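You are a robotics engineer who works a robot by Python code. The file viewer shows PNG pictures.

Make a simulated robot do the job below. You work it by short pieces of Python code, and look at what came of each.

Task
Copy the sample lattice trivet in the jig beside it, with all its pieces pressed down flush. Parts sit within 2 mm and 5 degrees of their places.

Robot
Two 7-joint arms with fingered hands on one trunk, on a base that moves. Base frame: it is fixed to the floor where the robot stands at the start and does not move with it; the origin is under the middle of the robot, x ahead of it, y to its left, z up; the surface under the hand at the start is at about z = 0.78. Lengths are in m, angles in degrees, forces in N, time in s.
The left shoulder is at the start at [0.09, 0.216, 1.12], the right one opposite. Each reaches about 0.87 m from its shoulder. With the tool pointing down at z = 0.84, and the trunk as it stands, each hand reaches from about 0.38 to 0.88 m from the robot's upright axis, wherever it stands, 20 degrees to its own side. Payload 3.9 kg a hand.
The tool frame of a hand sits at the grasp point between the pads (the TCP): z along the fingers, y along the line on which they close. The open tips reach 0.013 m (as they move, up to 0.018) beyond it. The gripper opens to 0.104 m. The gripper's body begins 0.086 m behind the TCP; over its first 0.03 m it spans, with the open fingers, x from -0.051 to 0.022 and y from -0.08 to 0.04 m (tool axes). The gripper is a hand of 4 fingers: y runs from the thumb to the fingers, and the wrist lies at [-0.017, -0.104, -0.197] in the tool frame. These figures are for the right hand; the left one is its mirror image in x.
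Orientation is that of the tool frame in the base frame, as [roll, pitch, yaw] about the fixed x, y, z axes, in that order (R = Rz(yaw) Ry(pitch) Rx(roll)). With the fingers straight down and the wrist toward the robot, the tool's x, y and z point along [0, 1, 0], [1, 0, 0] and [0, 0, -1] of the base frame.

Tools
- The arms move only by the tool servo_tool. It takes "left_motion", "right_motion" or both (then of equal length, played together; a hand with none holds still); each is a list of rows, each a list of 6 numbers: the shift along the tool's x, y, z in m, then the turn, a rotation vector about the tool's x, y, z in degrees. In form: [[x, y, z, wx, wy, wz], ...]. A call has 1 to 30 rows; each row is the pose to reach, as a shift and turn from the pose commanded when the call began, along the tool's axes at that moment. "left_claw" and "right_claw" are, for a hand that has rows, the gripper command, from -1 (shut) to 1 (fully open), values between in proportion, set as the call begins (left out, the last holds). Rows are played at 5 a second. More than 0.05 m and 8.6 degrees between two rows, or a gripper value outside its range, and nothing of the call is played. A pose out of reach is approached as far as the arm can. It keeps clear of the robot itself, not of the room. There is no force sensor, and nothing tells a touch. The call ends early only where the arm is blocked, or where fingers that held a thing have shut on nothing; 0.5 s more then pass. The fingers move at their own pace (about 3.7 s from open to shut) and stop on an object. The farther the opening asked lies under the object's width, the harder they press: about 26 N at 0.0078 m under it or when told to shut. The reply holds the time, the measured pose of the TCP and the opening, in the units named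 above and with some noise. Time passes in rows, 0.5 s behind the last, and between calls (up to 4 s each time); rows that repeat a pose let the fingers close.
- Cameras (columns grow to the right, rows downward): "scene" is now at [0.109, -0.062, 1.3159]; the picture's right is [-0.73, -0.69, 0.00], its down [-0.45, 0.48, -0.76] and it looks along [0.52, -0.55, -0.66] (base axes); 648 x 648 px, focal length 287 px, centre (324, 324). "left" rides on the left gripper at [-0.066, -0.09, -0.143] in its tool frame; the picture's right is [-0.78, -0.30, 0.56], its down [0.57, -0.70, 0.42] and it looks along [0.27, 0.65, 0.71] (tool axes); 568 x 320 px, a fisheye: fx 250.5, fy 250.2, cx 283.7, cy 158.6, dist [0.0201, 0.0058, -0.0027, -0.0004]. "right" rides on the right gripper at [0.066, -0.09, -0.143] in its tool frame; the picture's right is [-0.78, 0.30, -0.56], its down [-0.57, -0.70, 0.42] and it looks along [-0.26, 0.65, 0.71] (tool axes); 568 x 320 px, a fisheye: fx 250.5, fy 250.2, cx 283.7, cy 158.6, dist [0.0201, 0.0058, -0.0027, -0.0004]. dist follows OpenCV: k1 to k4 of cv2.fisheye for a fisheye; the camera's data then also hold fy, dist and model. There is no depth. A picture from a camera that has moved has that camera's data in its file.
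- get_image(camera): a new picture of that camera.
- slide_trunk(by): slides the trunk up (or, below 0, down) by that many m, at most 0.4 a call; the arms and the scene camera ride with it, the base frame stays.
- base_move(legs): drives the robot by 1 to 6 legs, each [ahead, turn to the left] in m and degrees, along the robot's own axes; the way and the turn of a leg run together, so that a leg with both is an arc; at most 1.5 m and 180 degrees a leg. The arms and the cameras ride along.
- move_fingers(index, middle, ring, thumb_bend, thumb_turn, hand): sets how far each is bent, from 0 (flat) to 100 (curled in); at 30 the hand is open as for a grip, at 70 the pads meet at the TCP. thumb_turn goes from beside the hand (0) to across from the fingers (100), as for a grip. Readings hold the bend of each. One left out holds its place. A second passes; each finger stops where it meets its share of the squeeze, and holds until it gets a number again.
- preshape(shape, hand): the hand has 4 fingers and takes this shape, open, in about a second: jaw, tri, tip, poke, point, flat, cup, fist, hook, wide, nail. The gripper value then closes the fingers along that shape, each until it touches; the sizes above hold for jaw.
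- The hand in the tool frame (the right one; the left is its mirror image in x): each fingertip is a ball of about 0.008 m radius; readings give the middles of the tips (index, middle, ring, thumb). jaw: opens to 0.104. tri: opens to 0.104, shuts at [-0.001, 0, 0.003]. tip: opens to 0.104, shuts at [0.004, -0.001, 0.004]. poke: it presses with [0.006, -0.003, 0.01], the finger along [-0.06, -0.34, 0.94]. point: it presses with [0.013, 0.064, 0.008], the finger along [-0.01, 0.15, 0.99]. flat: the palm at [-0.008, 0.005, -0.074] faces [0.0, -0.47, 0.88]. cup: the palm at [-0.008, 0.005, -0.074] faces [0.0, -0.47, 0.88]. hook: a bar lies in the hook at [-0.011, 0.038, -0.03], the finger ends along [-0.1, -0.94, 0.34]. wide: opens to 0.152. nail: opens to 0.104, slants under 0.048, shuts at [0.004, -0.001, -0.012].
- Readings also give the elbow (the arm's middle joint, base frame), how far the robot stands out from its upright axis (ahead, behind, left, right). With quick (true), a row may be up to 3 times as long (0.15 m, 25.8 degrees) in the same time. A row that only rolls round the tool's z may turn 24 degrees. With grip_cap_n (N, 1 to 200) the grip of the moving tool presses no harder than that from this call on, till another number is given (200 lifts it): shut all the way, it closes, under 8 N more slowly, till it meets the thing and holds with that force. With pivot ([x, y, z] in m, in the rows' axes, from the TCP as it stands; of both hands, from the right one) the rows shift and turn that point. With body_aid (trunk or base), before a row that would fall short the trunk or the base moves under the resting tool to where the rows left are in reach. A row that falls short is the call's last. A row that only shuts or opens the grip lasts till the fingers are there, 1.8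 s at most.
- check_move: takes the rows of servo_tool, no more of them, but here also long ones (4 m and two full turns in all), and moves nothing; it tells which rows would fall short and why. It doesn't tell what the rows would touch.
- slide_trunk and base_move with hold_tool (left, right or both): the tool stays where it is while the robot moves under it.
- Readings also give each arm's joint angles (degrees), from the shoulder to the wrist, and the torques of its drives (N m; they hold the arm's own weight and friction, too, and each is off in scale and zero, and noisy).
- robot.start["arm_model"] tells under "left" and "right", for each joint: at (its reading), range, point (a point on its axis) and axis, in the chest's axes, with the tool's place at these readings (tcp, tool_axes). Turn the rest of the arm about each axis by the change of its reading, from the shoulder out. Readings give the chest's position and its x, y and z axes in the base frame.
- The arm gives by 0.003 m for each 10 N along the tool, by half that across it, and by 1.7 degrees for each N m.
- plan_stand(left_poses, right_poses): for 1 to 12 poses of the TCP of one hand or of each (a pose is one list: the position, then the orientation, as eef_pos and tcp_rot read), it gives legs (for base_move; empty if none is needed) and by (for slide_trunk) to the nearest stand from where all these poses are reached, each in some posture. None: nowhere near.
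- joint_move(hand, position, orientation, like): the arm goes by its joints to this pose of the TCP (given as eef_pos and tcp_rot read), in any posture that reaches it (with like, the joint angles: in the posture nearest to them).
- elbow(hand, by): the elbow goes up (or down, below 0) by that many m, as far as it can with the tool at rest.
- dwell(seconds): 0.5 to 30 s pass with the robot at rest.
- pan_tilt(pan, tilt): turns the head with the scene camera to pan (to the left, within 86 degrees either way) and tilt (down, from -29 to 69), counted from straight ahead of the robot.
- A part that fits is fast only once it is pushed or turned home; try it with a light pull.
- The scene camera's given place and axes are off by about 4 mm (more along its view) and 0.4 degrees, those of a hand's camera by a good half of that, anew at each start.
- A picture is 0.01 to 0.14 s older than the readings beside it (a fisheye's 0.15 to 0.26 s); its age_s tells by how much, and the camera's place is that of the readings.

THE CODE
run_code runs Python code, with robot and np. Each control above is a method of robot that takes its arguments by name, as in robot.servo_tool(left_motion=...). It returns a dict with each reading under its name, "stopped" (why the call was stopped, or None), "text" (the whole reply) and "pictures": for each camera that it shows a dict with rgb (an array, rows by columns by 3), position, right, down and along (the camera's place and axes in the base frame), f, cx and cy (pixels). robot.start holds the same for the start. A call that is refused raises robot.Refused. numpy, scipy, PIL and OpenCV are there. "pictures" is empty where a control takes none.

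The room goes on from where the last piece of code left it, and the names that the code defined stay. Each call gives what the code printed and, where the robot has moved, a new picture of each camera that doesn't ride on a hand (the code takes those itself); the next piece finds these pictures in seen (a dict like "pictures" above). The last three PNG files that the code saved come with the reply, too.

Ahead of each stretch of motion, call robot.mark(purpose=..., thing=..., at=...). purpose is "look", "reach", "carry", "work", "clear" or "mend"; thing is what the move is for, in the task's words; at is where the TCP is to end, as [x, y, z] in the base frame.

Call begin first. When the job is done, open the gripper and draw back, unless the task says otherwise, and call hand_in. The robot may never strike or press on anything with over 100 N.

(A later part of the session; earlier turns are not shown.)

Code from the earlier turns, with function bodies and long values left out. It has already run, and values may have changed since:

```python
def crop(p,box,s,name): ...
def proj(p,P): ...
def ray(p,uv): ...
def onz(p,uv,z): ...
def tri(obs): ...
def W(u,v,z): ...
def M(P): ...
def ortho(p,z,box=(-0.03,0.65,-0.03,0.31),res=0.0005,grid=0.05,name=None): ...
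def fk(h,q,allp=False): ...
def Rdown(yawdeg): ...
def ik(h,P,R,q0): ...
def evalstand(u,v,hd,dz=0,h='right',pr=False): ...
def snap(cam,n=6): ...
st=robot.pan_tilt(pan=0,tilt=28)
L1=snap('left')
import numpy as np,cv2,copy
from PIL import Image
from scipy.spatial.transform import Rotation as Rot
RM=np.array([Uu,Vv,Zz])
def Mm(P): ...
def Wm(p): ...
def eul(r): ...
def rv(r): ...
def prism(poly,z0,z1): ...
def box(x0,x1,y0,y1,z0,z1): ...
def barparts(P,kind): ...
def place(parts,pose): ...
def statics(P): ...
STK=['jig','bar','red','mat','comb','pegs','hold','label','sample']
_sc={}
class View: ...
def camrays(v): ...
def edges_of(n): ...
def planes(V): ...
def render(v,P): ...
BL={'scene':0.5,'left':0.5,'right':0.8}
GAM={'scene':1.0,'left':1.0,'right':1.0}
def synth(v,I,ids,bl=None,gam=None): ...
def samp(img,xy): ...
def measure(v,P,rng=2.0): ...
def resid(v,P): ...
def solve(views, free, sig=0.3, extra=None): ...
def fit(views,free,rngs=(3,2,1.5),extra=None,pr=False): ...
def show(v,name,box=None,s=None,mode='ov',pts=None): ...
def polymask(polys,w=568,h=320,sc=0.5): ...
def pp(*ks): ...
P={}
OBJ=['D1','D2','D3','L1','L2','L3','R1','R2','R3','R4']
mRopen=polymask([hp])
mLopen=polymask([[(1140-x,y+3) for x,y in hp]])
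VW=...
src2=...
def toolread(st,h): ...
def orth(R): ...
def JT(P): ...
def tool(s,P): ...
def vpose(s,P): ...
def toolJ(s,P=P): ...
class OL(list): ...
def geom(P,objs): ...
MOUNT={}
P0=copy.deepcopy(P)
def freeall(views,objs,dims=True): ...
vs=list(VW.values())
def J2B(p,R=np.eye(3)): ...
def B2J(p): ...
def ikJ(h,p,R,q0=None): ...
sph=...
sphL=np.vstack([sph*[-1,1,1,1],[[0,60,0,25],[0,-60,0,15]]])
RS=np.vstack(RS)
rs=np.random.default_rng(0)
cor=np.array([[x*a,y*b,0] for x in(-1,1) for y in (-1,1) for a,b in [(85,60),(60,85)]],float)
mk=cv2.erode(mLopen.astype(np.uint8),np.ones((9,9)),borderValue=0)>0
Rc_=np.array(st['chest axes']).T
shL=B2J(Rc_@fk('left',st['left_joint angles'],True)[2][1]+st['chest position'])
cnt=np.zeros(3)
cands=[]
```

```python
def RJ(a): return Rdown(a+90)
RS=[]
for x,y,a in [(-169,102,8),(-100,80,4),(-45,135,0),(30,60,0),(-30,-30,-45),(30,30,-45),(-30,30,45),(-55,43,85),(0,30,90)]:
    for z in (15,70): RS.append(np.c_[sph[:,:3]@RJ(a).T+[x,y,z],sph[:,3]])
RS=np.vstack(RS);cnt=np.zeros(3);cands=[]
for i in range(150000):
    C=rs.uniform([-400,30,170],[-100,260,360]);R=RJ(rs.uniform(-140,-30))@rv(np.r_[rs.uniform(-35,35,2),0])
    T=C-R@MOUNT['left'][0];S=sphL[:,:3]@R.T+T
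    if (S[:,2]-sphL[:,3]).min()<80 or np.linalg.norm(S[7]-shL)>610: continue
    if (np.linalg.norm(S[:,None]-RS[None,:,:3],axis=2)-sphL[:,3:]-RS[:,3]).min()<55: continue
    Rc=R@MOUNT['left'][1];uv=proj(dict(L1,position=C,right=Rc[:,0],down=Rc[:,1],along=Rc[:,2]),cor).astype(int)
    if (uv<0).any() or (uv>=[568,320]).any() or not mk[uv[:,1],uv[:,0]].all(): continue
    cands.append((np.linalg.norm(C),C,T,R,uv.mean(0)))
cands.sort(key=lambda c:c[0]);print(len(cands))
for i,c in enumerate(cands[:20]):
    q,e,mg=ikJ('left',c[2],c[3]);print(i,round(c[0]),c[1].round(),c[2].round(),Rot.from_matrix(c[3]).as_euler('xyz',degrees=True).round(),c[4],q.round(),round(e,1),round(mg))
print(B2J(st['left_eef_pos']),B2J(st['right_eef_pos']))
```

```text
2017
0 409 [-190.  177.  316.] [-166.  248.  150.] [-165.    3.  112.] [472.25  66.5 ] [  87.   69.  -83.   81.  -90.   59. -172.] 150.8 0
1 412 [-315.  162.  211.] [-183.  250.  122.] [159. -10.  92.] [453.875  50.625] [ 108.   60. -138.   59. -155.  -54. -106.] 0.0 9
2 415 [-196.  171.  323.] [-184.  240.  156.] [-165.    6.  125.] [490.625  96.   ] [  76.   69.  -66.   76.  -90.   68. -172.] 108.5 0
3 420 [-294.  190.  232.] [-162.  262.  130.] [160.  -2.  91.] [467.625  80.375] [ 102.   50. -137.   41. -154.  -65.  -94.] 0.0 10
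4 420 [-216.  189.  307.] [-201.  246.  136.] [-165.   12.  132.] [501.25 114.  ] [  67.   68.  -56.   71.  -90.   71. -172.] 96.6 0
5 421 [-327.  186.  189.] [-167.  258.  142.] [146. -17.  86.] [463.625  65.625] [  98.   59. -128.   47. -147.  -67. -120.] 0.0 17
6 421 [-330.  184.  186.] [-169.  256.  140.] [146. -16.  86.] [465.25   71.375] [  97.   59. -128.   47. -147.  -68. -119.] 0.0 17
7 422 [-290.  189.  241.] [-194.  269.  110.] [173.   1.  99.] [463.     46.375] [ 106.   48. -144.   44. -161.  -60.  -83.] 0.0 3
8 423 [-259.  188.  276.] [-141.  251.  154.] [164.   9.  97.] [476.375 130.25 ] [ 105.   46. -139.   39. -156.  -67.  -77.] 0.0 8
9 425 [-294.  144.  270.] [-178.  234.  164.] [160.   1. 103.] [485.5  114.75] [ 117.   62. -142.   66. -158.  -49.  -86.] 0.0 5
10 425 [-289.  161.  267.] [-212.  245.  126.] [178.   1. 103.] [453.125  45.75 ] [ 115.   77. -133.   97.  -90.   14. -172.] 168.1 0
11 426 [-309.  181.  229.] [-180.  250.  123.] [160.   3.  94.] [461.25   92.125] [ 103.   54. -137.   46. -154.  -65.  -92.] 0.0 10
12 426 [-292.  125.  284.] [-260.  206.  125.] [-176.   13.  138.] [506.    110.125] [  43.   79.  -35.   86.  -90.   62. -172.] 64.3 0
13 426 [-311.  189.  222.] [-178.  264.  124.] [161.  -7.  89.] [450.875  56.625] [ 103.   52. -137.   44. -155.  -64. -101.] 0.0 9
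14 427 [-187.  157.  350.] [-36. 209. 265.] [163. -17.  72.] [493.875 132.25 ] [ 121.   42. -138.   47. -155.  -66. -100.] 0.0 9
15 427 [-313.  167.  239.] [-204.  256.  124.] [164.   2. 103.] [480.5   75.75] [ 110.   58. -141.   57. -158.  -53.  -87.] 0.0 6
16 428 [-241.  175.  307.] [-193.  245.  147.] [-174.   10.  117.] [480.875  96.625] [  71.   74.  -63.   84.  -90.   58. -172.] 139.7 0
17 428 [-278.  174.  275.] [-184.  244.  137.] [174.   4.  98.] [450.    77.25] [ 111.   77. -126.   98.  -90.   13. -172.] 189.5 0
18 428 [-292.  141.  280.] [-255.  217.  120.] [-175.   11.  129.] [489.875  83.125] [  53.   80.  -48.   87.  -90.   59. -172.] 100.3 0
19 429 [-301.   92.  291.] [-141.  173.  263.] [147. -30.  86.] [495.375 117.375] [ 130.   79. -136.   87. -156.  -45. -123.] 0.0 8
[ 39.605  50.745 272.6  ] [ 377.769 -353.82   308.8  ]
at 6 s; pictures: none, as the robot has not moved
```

```python
cands=[]
for i in range(100000):
    C=rs.uniform([-480,-120,170],[-200,120,380]);R=RJ(rs.uniform(-75,-20))@rv(np.r_[rs.uniform(-40,40,2),0])
    T=C-R@MOUNT['left'][0];S=sphL[:,:3]@R.T+T
    if (S[:,2]-sphL[:,3]).min()<70 or np.linalg.norm(S[7]-shL)>610: continue
    if (np.linalg.norm(S[:,None]-RS[None,:,:3],axis=2)-sphL[:,3:]-RS[:,3]).min()<45: continue
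    Rc=R@MOUNT['left'][1];uv=proj(dict(L1,position=C,right=Rc[:,0],down=Rc[:,1],along=Rc[:,2]),cor).astype(int)
    if (uv<0).any() or (uv>=[568,320]).any() or not mk[uv[:,1],uv[:,0]].all(): continue
    cands.append((np.linalg.norm(C),C,T,R,uv.mean(0)))
cands.sort(key=lambda c:c[0]);print(len(cands));n=0
for i,c in enumerate(cands[:150]):
    q,e,mg=ikJ('left',c[2],c[3])
    if e<1 and mg>14 and n<20: n+=1;print(i,round(c[0]),c[1].round(),c[2].round(),Rot.from_matrix(c[3]).as_euler('xyz',degrees=True).round(),c[4],q.round(),round(e,1),round(mg))
src3=r'''
from scipy.spatial.transform import Slerp
def mkpath(h,wps,vmax=40.,wmax=7.5,n=None,blend=25.,vend=None,v0=None):
    # wps: (pos,R) in jig frame, commanded space. Rounded corners, eased speed.
    pts=[CMD[h]]+[(np.array(p,float),R) for p,R in wps];R0=pts[0][1]
    X=np.array([np.r_[p,Rot.from_matrix(R0.T@R).as_rotvec(degrees=True)*vmax/wmax] for p,R in pts])
    ln=lambda d:np.maximum(np.linalg.norm(d[...,:3],axis=-1),np.linalg.norm(d[...,3:],axis=-1))
    D=[X[0]]
    for i in range(1,len(X)-1):
        a=X[i]+(X[i-1]-X[i])*min(.45,blend/(ln(X[i-1]-X[i])+1e-9));b=X[i]+(X[i+1]-X[i])*min(.45,blend/(ln(X[i+1]-X[i])+1e-9))
        D+=[(1-t)**2*a+2*t*(1-t)*X[i]+t*t*b for t in np.linspace(0,1,9)]
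    D=np.array(D+[X[-1]]);s=np.r_[0,np.cumsum(ln(np.diff(D,axis=0))+1e-9)]
    if n is None: n=int(min(30,max(np.ceil(s[-1]/vmax*1.3),np.ceil(np.sqrt(s[-1])/2.2))))
    tt=(np.arange(n)+.5)/n;vel=np.minimum(1,np.minimum(tt,1-tt)/0.23);u=np.cumsum(vel)/vel.sum()*s[-1]
    Y=np.array([np.interp(u,s,D[:,k]) for k in range(6)]).T
    return [(y[:3],R0@rv(y[3:]*wmax/vmax)) for y in Y]
def rows(h,poses):
    p0,R0=CMD[h]
    return [[float(x) for x in np.r_[R0.T@(p-p0)/1000,Rot.from_matrix(R0.T@R).as_rotvec(degrees=True)]] for p,R in poses]
def readJ(h='right'):
    T,R=toolread(st,h);j,Rj=JT(P);return Rj.T@(T-j),Rj.T@R
def ang(R): return Rot.from_matrix(R@RJ(0).T).as_euler('xyz',degrees=True)
LOG=[]
def play(right=None,left=None,**kw):
    global st
    a={}
    if right: a['right_motion']=rows('right',right)
    if left: a['left_motion']=rows('left',left)
    st=robot.servo_tool(**a,**kw)
    if right: CMD['right']=right[-1]
    if left: CMD['left']=left[-1]
    LOG.append((copy.deepcopy(CMD),{k:v for k,v in st.items() if k!='pictures'}))
    p,R=readJ();print('t',st['time_s'],'stop',st['stopped'],'cmd',CMD['right'][0].round(2),ang(CMD['right'][1]).round(2),'read',p.round(2),ang(R).round(2),'w',st['right_grip_width'])
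    if st['stopped']: print(st['text']);raise RuntimeError('stopped')
def claw(wmm): return float(np.clip(wmm/104*2-1,-1,1))
'''
exec(src3)
CMD={h:readJ(h) for h in ('left','right')};print(ang(CMD['right'][1]))
```

```text
7327
1 416 [-307.  -44.  277.] [-312.   40.  116.] [-175.   11.  159.] [474.375  81.75 ] [  61.  120.  -74.  122.  -76.   38. -157.] 0.1 15
6 418 [-354.  -54.  216.] [-302.   83.  110.] [155.  18. 145.] [499.125 147.875] [  19.  125.  -45.  121. -116.  -11. -117.] 0.0 22
16 428 [-368.  -24.  217.] [-302.  109.  114.] [154.  13. 137.] [492.5   128.625] [ -10.  129.  -16.  111. -128.  -20. -105.] 0.0 18
21 430 [-358.  -51.  233.] [-303.   79.  119.] [156.  26. 149.] [493.5   180.875] [  18.  127.  -44.  121. -117.  -13. -105.] 0.0 20
29 432 [-323.  -30.  286.] [-326.   39.  118.] [-170.   14.  159.] [467.125  76.625] [ -18.   83.   23.  113.  -90.   68. -158.] 0.0 14
31 433 [-372.  -80.  208.] [-316.   65.  113.] [154.   5. 137.] [471.75  99.25] [  24.  130.  -49.  125. -122.  -14. -123.] 0.0 17
33 433 [-268.   69.  333.] [-298.   68.  154.] [-144.   12.  164.] [444.75  68.  ] [  50.   89.  -44.   90.  -74.   87. -158.] 0.0 14
40 437 [-245.   65.  356.] [-291.  102.  184.] [-154.    3.  161.] [482.    82.75] [  71.   92.  -62.   91.  -79.   83. -157.] 0.0 15
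42 437 [-296.  -20.  321.] [-320.   47.  154.] [-167.    7.  161.] [476.125  75.875] [  81.  115.  -83.  116.  -76.   57. -156.] 0.0 16
55 439 [-382.  -78.  200.] [-315.   68.  117.] [142.  33. 146.] [497.    221.375] [  39.  123.  -79.  123.  -98.  -32. -132.] 0.0 21
68 440 [-380.  -50.  217.] [-304.   77.  111.] [153.  22. 138.] [471.25  158.625] [   4.  127.  -34.  116. -124.  -24. -105.] 0.0 20
76 442 [-392.  -94.  182.] [-325.   64.  123.] [145.  -6. 132.] [469.25  83.5 ] [  60.  129.  -87.  128. -127.  -17. -143.] 0.0 16
98 446 [-352.  -69.  264.] [-285.   86.  199.] [144.   1. 134.] [504.375 157.875] [  36.  132.  -49.  126. -124.  -13. -121.] 0.0 15
122 448 [-408.    1.  185.] [-316.  142.  118.] [148.  -6. 121.] [471.875  71.125] [ -18.  122.   -7.  103. -141.  -28. -119.] 0.0 23
134 450 [-389.  -75.  213.] [-316.   61.  117.] [149.  21. 139.] [472.625 160.25 ] [  24.  128.  -56.  121. -120.  -25. -115.] 0.0 19
135 450 [-393.  -58.  211.] [-312.   72.  114.] [148.  31. 141.] [474.625 195.875] [  17.  124.  -52.  117. -116.  -29. -110.] 0.0 23
139 450 [-372.  -41.  251.] [-319.   92.  139.] [155.  27. 151.] [504.75  197.625] [  21.  130.  -46.  120. -121.  -15.  -98.] 0.0 17
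140 450 [-380.  104.  219.] [-243.  198.  145.] [141.  19. 109.] [483.125 187.25 ] [ 101.   84. -126.   76. -149.  -52.  -91.] 0.0 15
144 451 [-396.  -62.  207.] [-327.   77.  114.] [154.   5. 132.] [463.5    93.875] [  11.  131.  -39.  119. -129.  -22. -117.] 0.0 16
[ -0.1     0.    -24.163]
at 6 s; pictures: none, as the robot has not moved
```

```python
def grip_pose(n,off,z,dy=0):
    a=P[n][5];R=RJ(a);return np.r_[P[n][:2],z]-R[:,0]*off+R[:,1]*dy,R
LP=(np.array([-312,78,125.]),eul([152,22,138]))
gp=grip_pose('D2',30,55)
pr=mkpath('right',[(gp[0]+[20,-20,70],gp[1]),gp],n=24,blend=60);pl=mkpath('left',[LP],n=15);pl+=[pl[-1]]*9
c=robot.check_move(right_motion=rows('right',pr),left_motion=rows('left',pl));print(c['text'])
```

```text
left hand would fall short: row 12, 13, 14, 15, 16, 17, 18, 19, 20, 21, 22, 23, 24 (row 12: joint 7 at its end (1 is at the shoulder); short by 0.02 m and 2.0 degrees; another posture of the arm reaches the last pose; with body_aid the robot looks for a place from which the rows are in reach)
left fingertips at the last pose, as now bent (base frame): [[0.726, -0.325, 0.95], [0.746, -0.317, 0.941], [0.766, -0.305, 0.936], [0.673, -0.232, 0.896]]
right fingertips at the last pose, as now bent (base frame): [[0.569, -0.475, 0.85], [0.591, -0.482, 0.849], [0.614, -0.49, 0.853], [0.54, -0.591, 0.852]]
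at 6 s; pictures: scene
```

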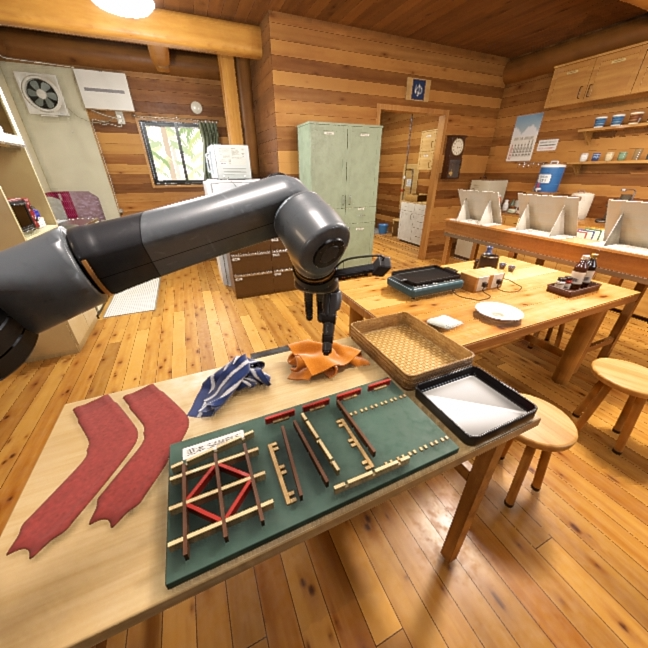

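```python
n=0
for i,c in enumerate(cands[:120]):
    e=Rot.from_matrix(c[3]).as_euler('xyz',degrees=True)
    if e[2]<145: continue
    pl=mkpath('left',[(c[2],c[3])],n=15)
    t_=robot.check_move(left_motion=rows('left',pl))['text']
    if 'short' not in t_: print(i,round(c[0]),c[1].round(),c[2].round(),e.round(),c[4],t_[:60]);n+=1
    if n>8:break
```

```text
1 416 [-307.  -44.  277.] [-312.   40.  116.] [-175.   11.  159.] [474.375  81.75 ] every row is in reach
left fingertips at the last pose, as n
3 416 [-313.  -38.  271.] [-319.   67.  123.] [-178.    1.  147.] [470.125  45.375] every row is in reach
left fingertips at the last pose, as n
4 417 [-317.   -1.  271.] [-316.   78.  108.] [-174.   14.  161.] [496.375 100.75 ] every row is in reach
left fingertips at the last pose, as n
6 418 [-354.  -54.  216.] [-302.   83.  110.] [155.  18. 145.] [499.125 147.875] every row is in reach
left fingertips at the last pose, as n
10 426 [-341.   12.  255.] [-302.  109.  107.] [174.  21. 151.] [491.375 135.375] every row is in reach
left fingertips at the last pose, as n
11 427 [-345.  -23.  250.] [-319.   88.  109.] [171.  16. 153.] [500.375 117.625] every row is in reach
left fingertips at the last pose, as n
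12 427 [-298.   75.  296.] [-306.  128.  122.] [-164.   14.  160.] [502.625 110.25 ] every row is in reach
left fingertips at the last pose, as n
13 427 [-326.  -62.  269.] [-318.   48.  125.] [176.   8. 151.] [472.125  78.5  ] every row is in reach
left fingertips at the last pose, as n
14 427 [-340.   11.  258.] [-301.  116.  116.] [171.  25. 156.] [506.375 169.875] every row is in reach
left fingertips at the last pose, as n
at 6 s; pictures: scene
```

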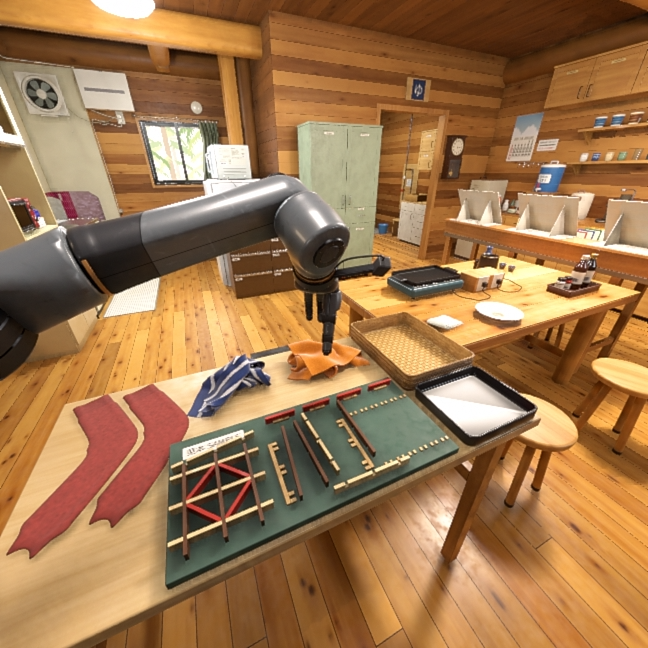

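```python
LP=(np.array([-320,85,115.]),eul([-176,15,157]))
pl=mkpath('left',[LP],n=15);pl+=[pl[-1]]*9
c=robot.check_move(right_motion=rows('right',pr),left_motion=rows('left',pl));assert 'short' not in c['text'],c['text']
def mark(purpose,thing,p): robot.mark(purpose=purpose,thing=thing,at=[round(float(x),4) for x in J2B(p)[0]])
mark('reach','dark bar standing in the jig',grip_pose('D2',30,16)[0])
st=robot.preshape(shape='tri',hand='right');print(st['right_fingertips'],st['right_bend'])
play(pr,pl,right_claw=claw(14))
print(st['text'])
NV=[1];LASTM={'right':mRopen}
def look(objs,cams=('right','left','scene')):
    NV[0]+=1;out=[];ol=OL(objs)
    for c in cams:
        n=c[0]+str(NV[0]);v=View(n,c,snap(c,4),[],{'right':LASTM['right'],'left':mLopen,'scene':None}[c]);v.objs=ol;v.st=st;v.cmd=copy.deepcopy(CMD)
        if c!='scene': v.T0,v.Rt0=toolread(st,c)
        if c=='right': ol.ref=v
        VW[n]=v;out.append(v)
    return out
r,l,s=look(OBJ)
show(r,'a.png');show(l,'b.png')
```

```text
[[0.0118, 0.0591, 0.0032], [-0.011, 0.0597, 0.0035], [-0.0297, -0.007, -0.0502], [-0.0002, -0.0596, 0.0009]] [30.0, 30.0, 93.0, 30.0, 98.0]
t 11.9 stop None cmd [-17.31  47.33  55.  ] [ 0.    0.   93.04] read [-16.85  47.72  55.5 ] [-0.2  -0.1  92.94] w 0.0124
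time_s: 11.9
left_eef_pos: [0.7148, -0.2704, 0.9112]
left_tcp_rot: [-176.1, 15.0, 43.7]
left_grip_width: 0.1037
left_shape: jaw
left_bend: [30.0, 30.0, 30.0, 30.0, 98.0]
left_fingertips: [[-0.0118, 0.0587, 0.0035], [0.0113, 0.0598, 0.0038], [0.0349, 0.0604, 0.0006], [0.0003, -0.0596, 0.0005]]
left_joint angles: [61.5, 115.0, -77.9, 112.2, -63.6, 35.0, -172.1]
left_joint torques: [9.49, 6.7, 7.77, -1.4, 1.06, -0.51, -0.01]
left_elbow: [0.5478, 0.1342, 1.2043]
right_eef_pos: [0.5605, -0.5349, 0.8531]
right_tcp_rot: [-179.8, 0.1, 159.8]
right_grip_width: 0.0124
right_shape: tri
right_bend: [65.0, 65.0, 95.0, 66.0, 100.0]
right_fingertips: [[0.0081, 0.0147, 0.0044], [-0.0114, 0.0153, 0.0038], [-0.0301, -0.0068, -0.0534], [-0.0004, -0.0158, 0.0035]]
right_joint angles: [68.3, 23.2, -49.0, 69.8, 98.2, -85.5, -63.9]
right_joint torques: [16.51, 4.21, 7.6, 4.47, -0.05, 0.31, 0.03]
right_elbow: [0.1919, -0.5816, 1.0264]
left joints allow a turn about the tool's z of: [0.0, -350.0]
right joints allow a turn about the tool's z of: [230.0, -40.0]
trunk travel left (down, up): [-0.549, 0.391]
robot x, y, heading: [0.1328, -0.1437, -47.6]
stands out: [0.698, 0.236, 0.56, 0.331]
chest position: [0.1312, -0.1415, 1.0965]
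chest axes: [[0.6778, -0.7353, -0.0002], [0.7353, 0.6778, -0.0002], [0.0002, 0.0, 1.0]]
head pan, tilt: [-0.1, 28.0]
at 12 s; pictures: scene, a.png, b.png
```

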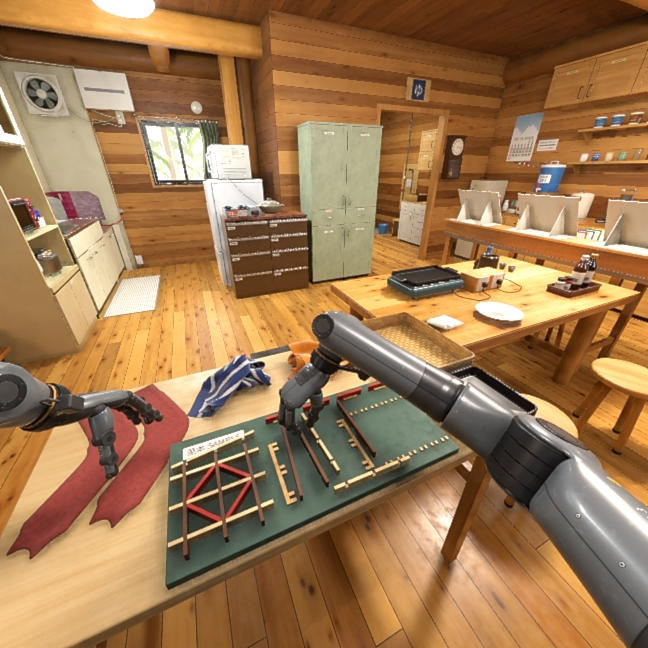

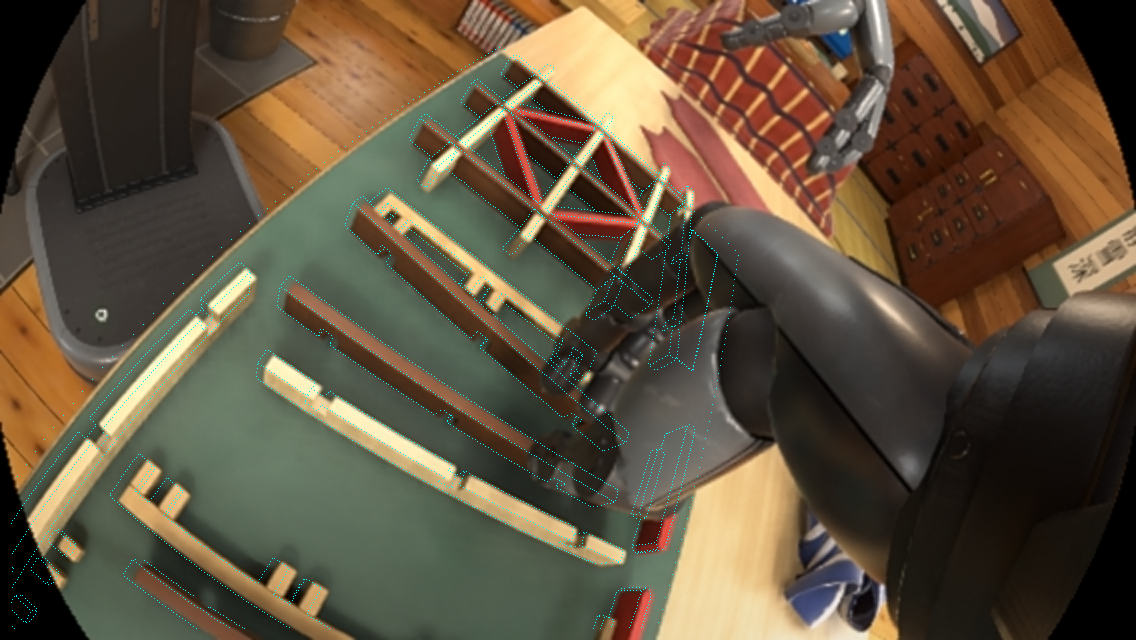

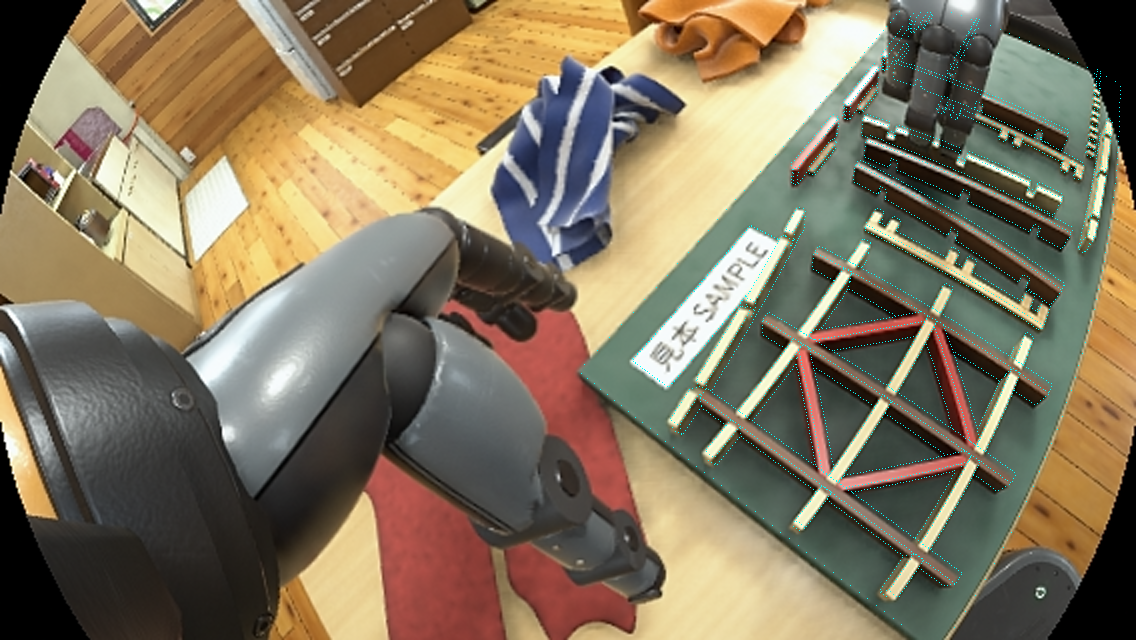

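```python
hp2=[(532,385),(552,325),(590,290),(620,255),(700,195),(735,195),(810,228),(975,335),(1060,285),(1136,285),(1136,640),(880,640),(880,580),(770,455),(690,502),(630,522),(560,505),(522,478),(522,445),(560,420),(545,405)]
mRcl=polymask([hp2]);LASTM['right']=mRcl;r.mask=mRcl
CAPS=[([8,13,3],[10,38,-35],12),([10,38,-35],[12,15,-85],16),([-11,13,3],[-11,40,-35],12),([-11,40,-35],[-11,15,-85],17),([-30,-7,-53],[-33,28,-45],13),([-33,28,-45],[-33,10,-90],16),
 ([0,-14,3],[0,-40,-35],13),([0,-40,-35],[0,-30,-90],22),([-12,-10,-95],[-15,-50,-135],40),([-15,-50,-135],[-17,-104,-197],42),([66,-90,-143],[-10,-70,-150],22)]
def handmask(v,rview):
    T,R=tool(rview,P);m=v.mask.astype(np.uint8).copy();C=v.pose(P)[0]
    caps=[(T+R@np.array(a,float),T+R@np.array(b,float),q) for a,b,q in CAPS]+[(T+R@np.array([-17,-104,-197.]),Mm(rview.st['right_elbow']),45)]
    for a,b,q in caps:
        for t in np.linspace(0,1,14):
            X=a+(b-a)*t;d=(X-C)/np.linalg.norm(X-C)
            if d@v.pose(P)[1][:,2]<0.3: continue
            e1=np.cross(d,[0,0,1.]);e1/=np.linalg.norm(e1);e2=np.cross(d,e1);th=np.linspace(0,6.283,16)[:,None]
            cv2.fillPoly(m,[np.round(v.proj(X+q*(np.cos(th)*e1+np.sin(th)*e2),P)).astype(np.int32)],0)
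    v.mask=m>0
handmask(l,r);handmask(s,r)
fit([r],{'v_'+r.name:(np.zeros(6),[3,3,3,.5,.5,.5])},rngs=(4,3,2));print(P['v_'+r.name])
vs=list(VW.values())
_fa=freeall
def freeall(views,objs,dims=True):
    f=_fa(views,objs,dims)
    for v in views:
        if v.cam!='scene': f['v_'+v.name]=(np.zeros(6),[.35,.35,.35,.07,.07,.07])
    return f
fit(vs,freeall(vs,OBJ),rngs=(2,1.5,1.5),pr=True);pp(*P.keys())
show(r,'a.png',(50,110,200,320),mode='syn');show(r,'b.png',(200,20,350,140),mode='syn');show(l,'c.png',(380,140,510,260),mode='syn')
```

```text
[-0.622  1.881 -0.443 -1.12   0.452  0.99 ]
[    0.106     0.093 21138.   ]
[    0.088     0.077 22276.   ]
[    0.076     0.075 22841.   ]
jig [282.24  99.74 795.04  -0.07] +- [0.42 0.39 1.13 0.06]
bar [170.23   6.07  17.76  60.1    6.29   9.04] +- [0.19 0.03 0.05 0.06 0.1  0.17]
red [76.12  2.64  6.02] +- [0.26 0.14 0.06]
mat [-292.11  291.61 -104.98  164.2    16.68] +- [0.28 0.45 0.14 0.22 0.25]
comb [85.62  7.35 11.38  6.57  6.79  5.61 70.02] +- [0.09 0.06 0.09 0.09 0.13 0.08 0.19]
pegs [125.19  30.03  -0.01  75.21   5.29   7.69   7.32   5.99] +- [0.15 0.05 0.13 0.12 0.13 0.17 0.19 0.19]
hold [-44.78  95.08 135.16  39.92   6.92   5.17   5.58] +- [0.39 0.27 0.92 0.53 1.79 0.18 0.23]
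label [-265.65 -135.14  110.06  140.67] +- [0.28 0.26 0.17 0.18]
sample [-200.38    0.03    0.  ] +- [0.18 0.07 0.  ]
D1 [-58.26  12.93   0.     0.     0.    84.88] +- [0.08 0.14 0.   0.   0.   0.06]
D2 [-15.83  17.22   0.     0.     0.    93.01] +- [0.06 0.15 0.   0.   0.   0.05]
L2 [11.55 30.58  0.    0.    0.   94.67] +- [0.05 0.1  0.   0.   0.   0.04]
D3 [105.11  36.66   0.     0.     0.    91.26] +- [0.12 0.25 0.   0.   0.   0.07]
L3 [ 80.33 -85.42   0.     0.     0.    -1.14] +- [0.13 0.1  0.   0.   0.   0.06]
L1 [-199.4    98.61    0.      0.      0.      8.09] +- [0.22 0.14 0.   0.   0.   0.07]
R1 [-45.41 135.51   0.     0.     0.    -0.08] +- [0.17 0.17 0.   0.   0.   0.23]
R2 [ 50.2  135.63   0.     0.     0.     0.08] +- [0.21 0.18 0.   0.   0.   0.27]
R3 [145.54 135.76   0.     0.     0.     0.28] +- [0.34 0.22 0.   0.   0.   0.39]
R4 [239.35 135.79   0.     0.     0.    -0.32] +- [0.45 0.25 0.   0.   0.   0.42]
c_scene [-4.12  2.29 -1.43 -0.18 -0.31 -0.11] +- [0.65 1.07 0.76 0.06 0.07 0.06]
c_left [ 2.13 -0.19 -0.71  0.08 -0.01 -0.14] +- [0.54 0.57 1.13 0.06 0.06 0.06]
c_right [ 1.42  0.47  1.02  0.03 -0.4   0.38] +- [0.43 0.44 1.14 0.06 0.06 0.06]
v_S0 [ 0.13  0.19  0.09 -0.02 -0.01 -0.03] +- [0.43 0.42 0.43 0.05 0.05 0.05]
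v_S1 [-0.06 -0.16 -0.11  0.01  0.    0.02] +- [0.41 0.38 0.38 0.05 0.05 0.05]
v_R0 [-0.13  0.52 -0.6  -0.02 -0.06 -0.04] +- [0.3  0.31 0.28 0.05 0.05 0.05]
v_R1 [-0.08 -0.2   0.02 -0.01  0.03  0.07] +- [0.32 0.32 0.32 0.05 0.05 0.05]
v_L0 [-0.3  -0.19 -0.23 -0.03  0.08  0.03] +- [0.3  0.3  0.32 0.06 0.05 0.05]
v_L1 [ 0.22  0.19  0.    0.    0.02 -0.09] +- [0.31 0.31 0.27 0.06 0.05 0.05]
v_r2 [ 0.31 -0.12  0.56 -0.06  0.06 -0.04] +- [0.33 0.33 0.28 0.05 0.05 0.04]
v_l2 [ 0.02 -0.21  0.3  -0.05 -0.1   0.08] +- [0.29 0.29 0.27 0.05 0.05 0.04]
v_s2 [-0.13 -0.01 -0.05  0.    0.01  0.02] +- [0.41 0.38 0.38 0.05 0.05 0.05]
at 12 s; pictures: a.png, b.png, c.png
```

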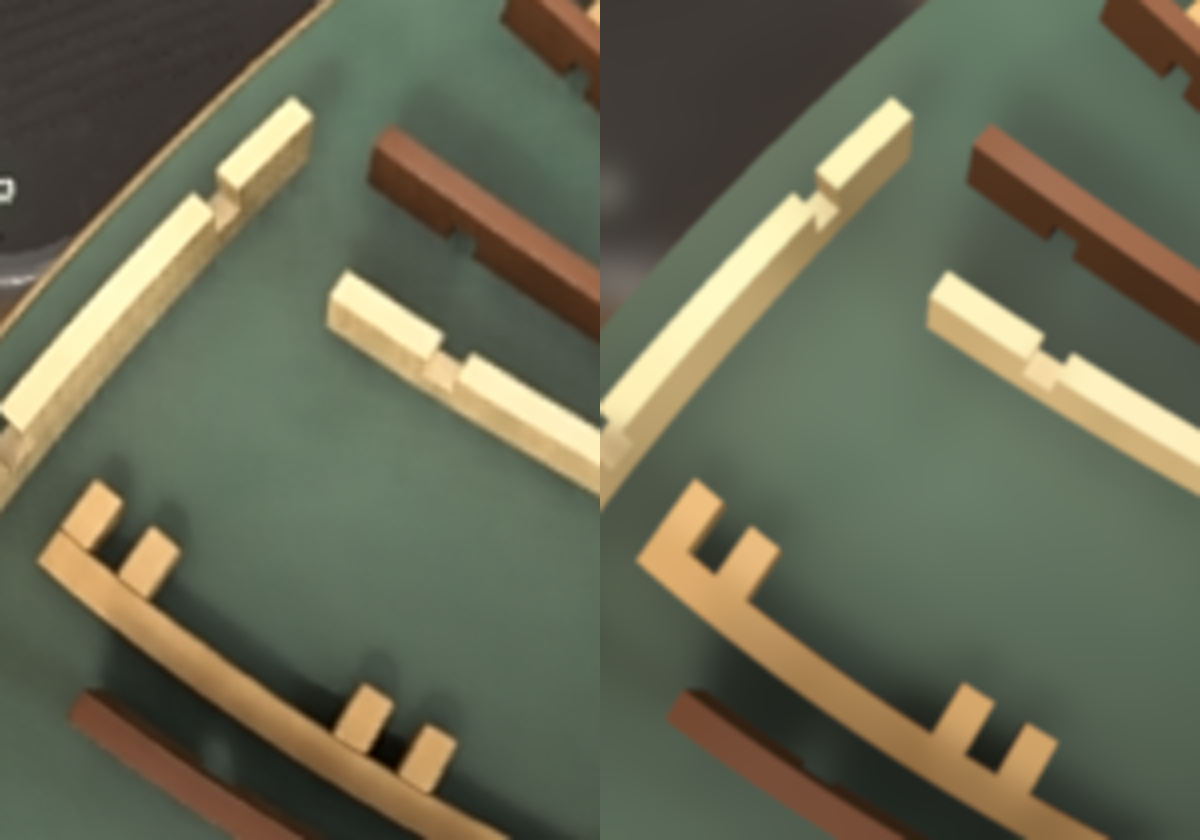

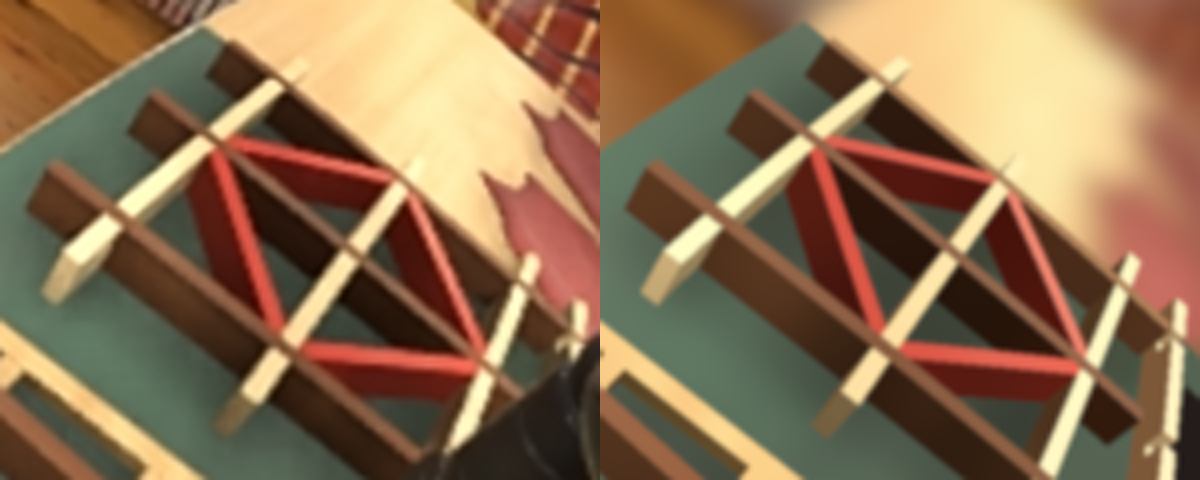

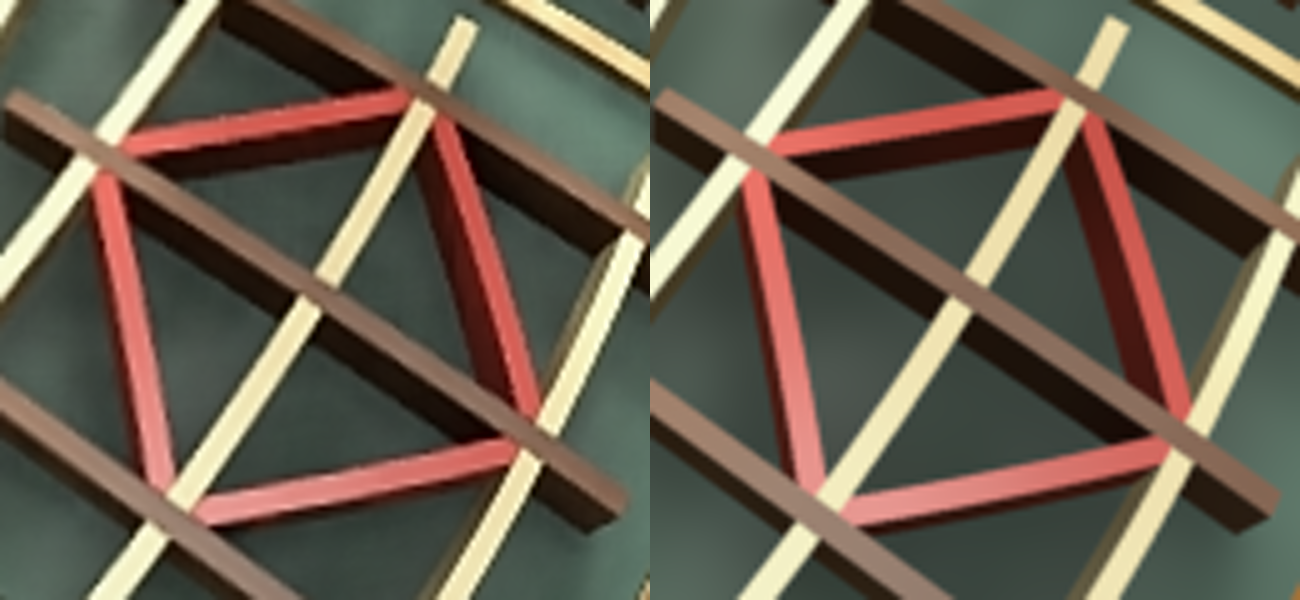

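```python
def M_of(v,pts):
    T,R=tool(v,P);return np.array(pts,float)@R.T+T
tips=np.array(st['right_fingertips'])*1000
show(s,'a.png',(260,350,360,450),s=7,mode='both',pts=M_of(r,tips))
def bright(v,box,sc,name,g=0.55,pts=None):
    x0,y0,x1,y1=box;im=cv2.resize((v.img[y0:y1,x0:x1]/255)**g*255,None,fx=sc,fy=sc,interpolation=cv2.INTER_CUBIC).clip(0,255).astype(np.uint8)
    if pts is not None:
        for q in v.proj(np.array(pts),P): cv2.drawMarker(im,(int((q[0]+.5-x0)*sc),int((q[1]+.5-y0)*sc)),(255,0,255),cv2.MARKER_CROSS,9,1)
    Image.fromarray(im).save(name)
g_=[[0,y,z] for y in (-16,-24,-32) for z in (3.5,-6.5,-16.5,-26.5)]
bright(s,(265,360,345,445),12,'a.png',pts=M_of(r,list(tips)+g_))
bright(r,(230,120,370,280),6,'b.png',pts=M_of(r,list(tips)+g_))
bright(l,(425,0,525,90),9,'c.png',pts=M_of(r,tips))
print(toolJ(r))
```

```text
(array([-15.056,  45.48 ,  58.615]), array([[ 0.049, -0.999,  0.002],
       [-0.999, -0.049,  0.001],
       [-0.001, -0.002, -1.   ]]))
at 12 s; pictures: a.png, b.png, c.png
```

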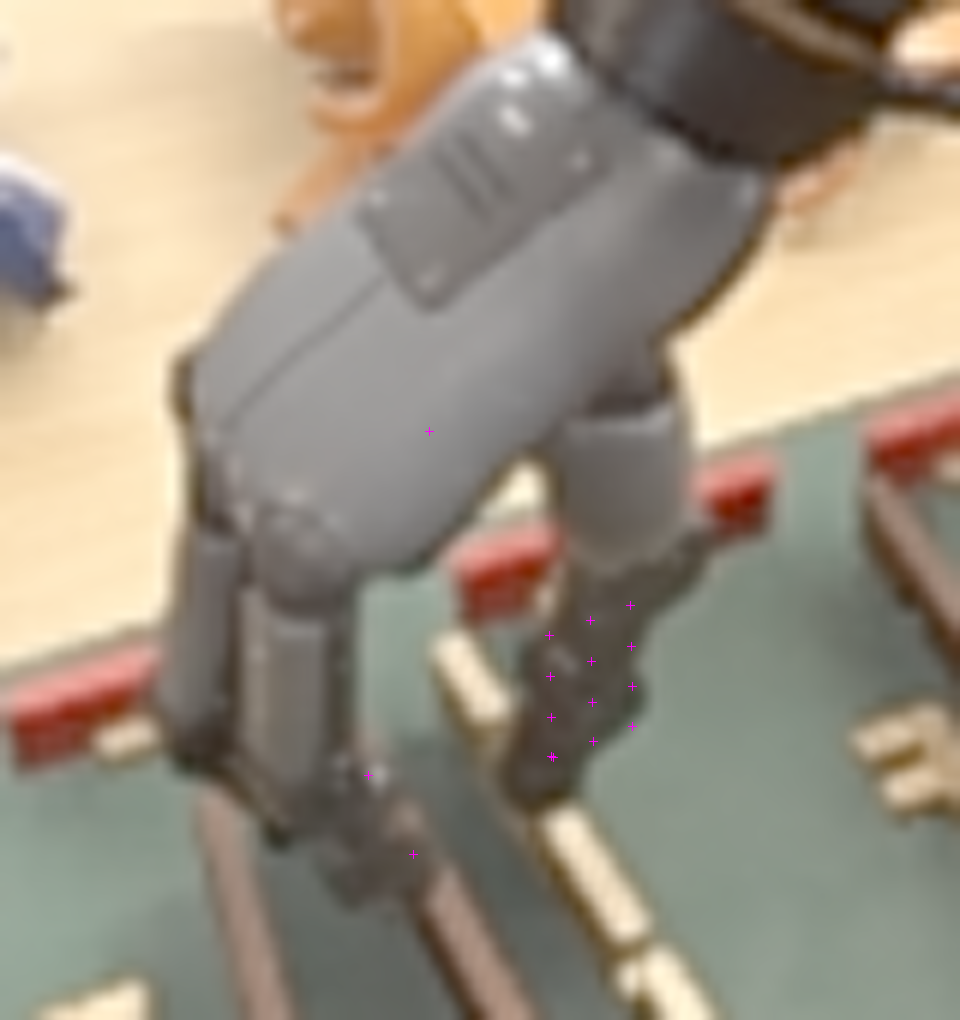

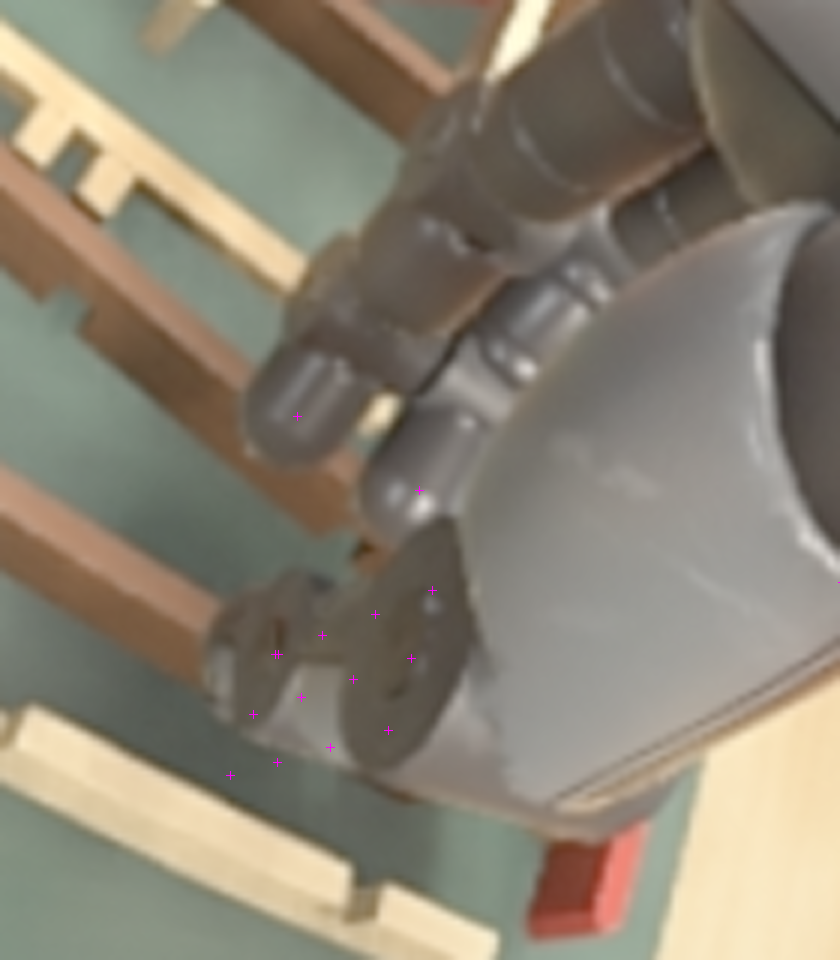

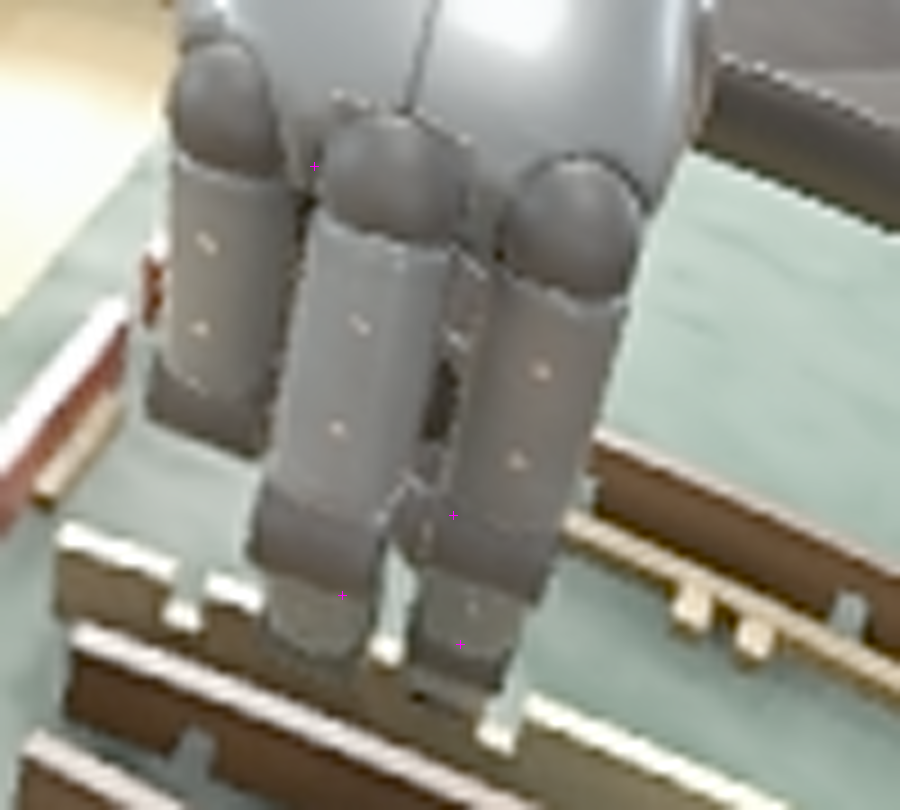

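```python
def rayT(v,uv,rv_):
    C,R=v.pose(P);d=ray(dict(v.p,right=R[:,0],down=R[:,1],along=R[:,2]),uv);T,Rt=tool(rv_,P);return Rt.T@(C-T),Rt.T@d
def onx(v,uv,x,rv_):
    c,d=rayT(v,uv,rv_);return (c+d*(x-c[0])/d[0]).round(1)
for nm,q,x in [('IP',(275,645),7),('IP',(275,645),9),('IP lowedge',(243,725),8),('IP upedge',(305,572),8),('MCP',(400,660),10),('idxDIP',(350,320),8.5)]:
    print(nm,onx(r,(230+q[0]/6,120+q[1]/6),x,r))
for nm,q,x in [('thumb tip bottom',(535,805),0),('thumb back',(585,765),0),('thumb back',(640,720),6),('thumb in',(505,770),0),('idx dip low',(350,905),14),('idx dip c',(355,865),16),('idx pip c',(305,790),18)]:
    print(nm,onx(s,(265+q[0]/12,360+q[1]/12),x,r))
bright(r,(350,0,460,100),8,'a.png');bright(s,(60,380,180,490),8,'b.png');bright(l,(220,90,350,310),4,'c.png')
```

```text
IP [  7.  -22.2 -10.7]
IP [  9.  -24.4 -15. ]
IP lowedge [  8.  -32.8 -12.3]
IP upedge [  8.  -14.4 -13.6]
MCP [ 10.  -33.4 -41.9]
idxDIP [ 8.5 27.8 -1.3]
thumb tip bottom [  0.  -12.1  13.7]
thumb back [  0.  -22.2   8.5]
thumb back [  6.  -30.6  -4.5]
thumb in [ 0.  -6.5  2. ]
idx dip low [14.  29.   3.4]
idx dip c [16.  28.2 -8.1]
idx pip c [ 18.   36.6 -32.2]
at 12 s; pictures: a.png, b.png, c.png
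```

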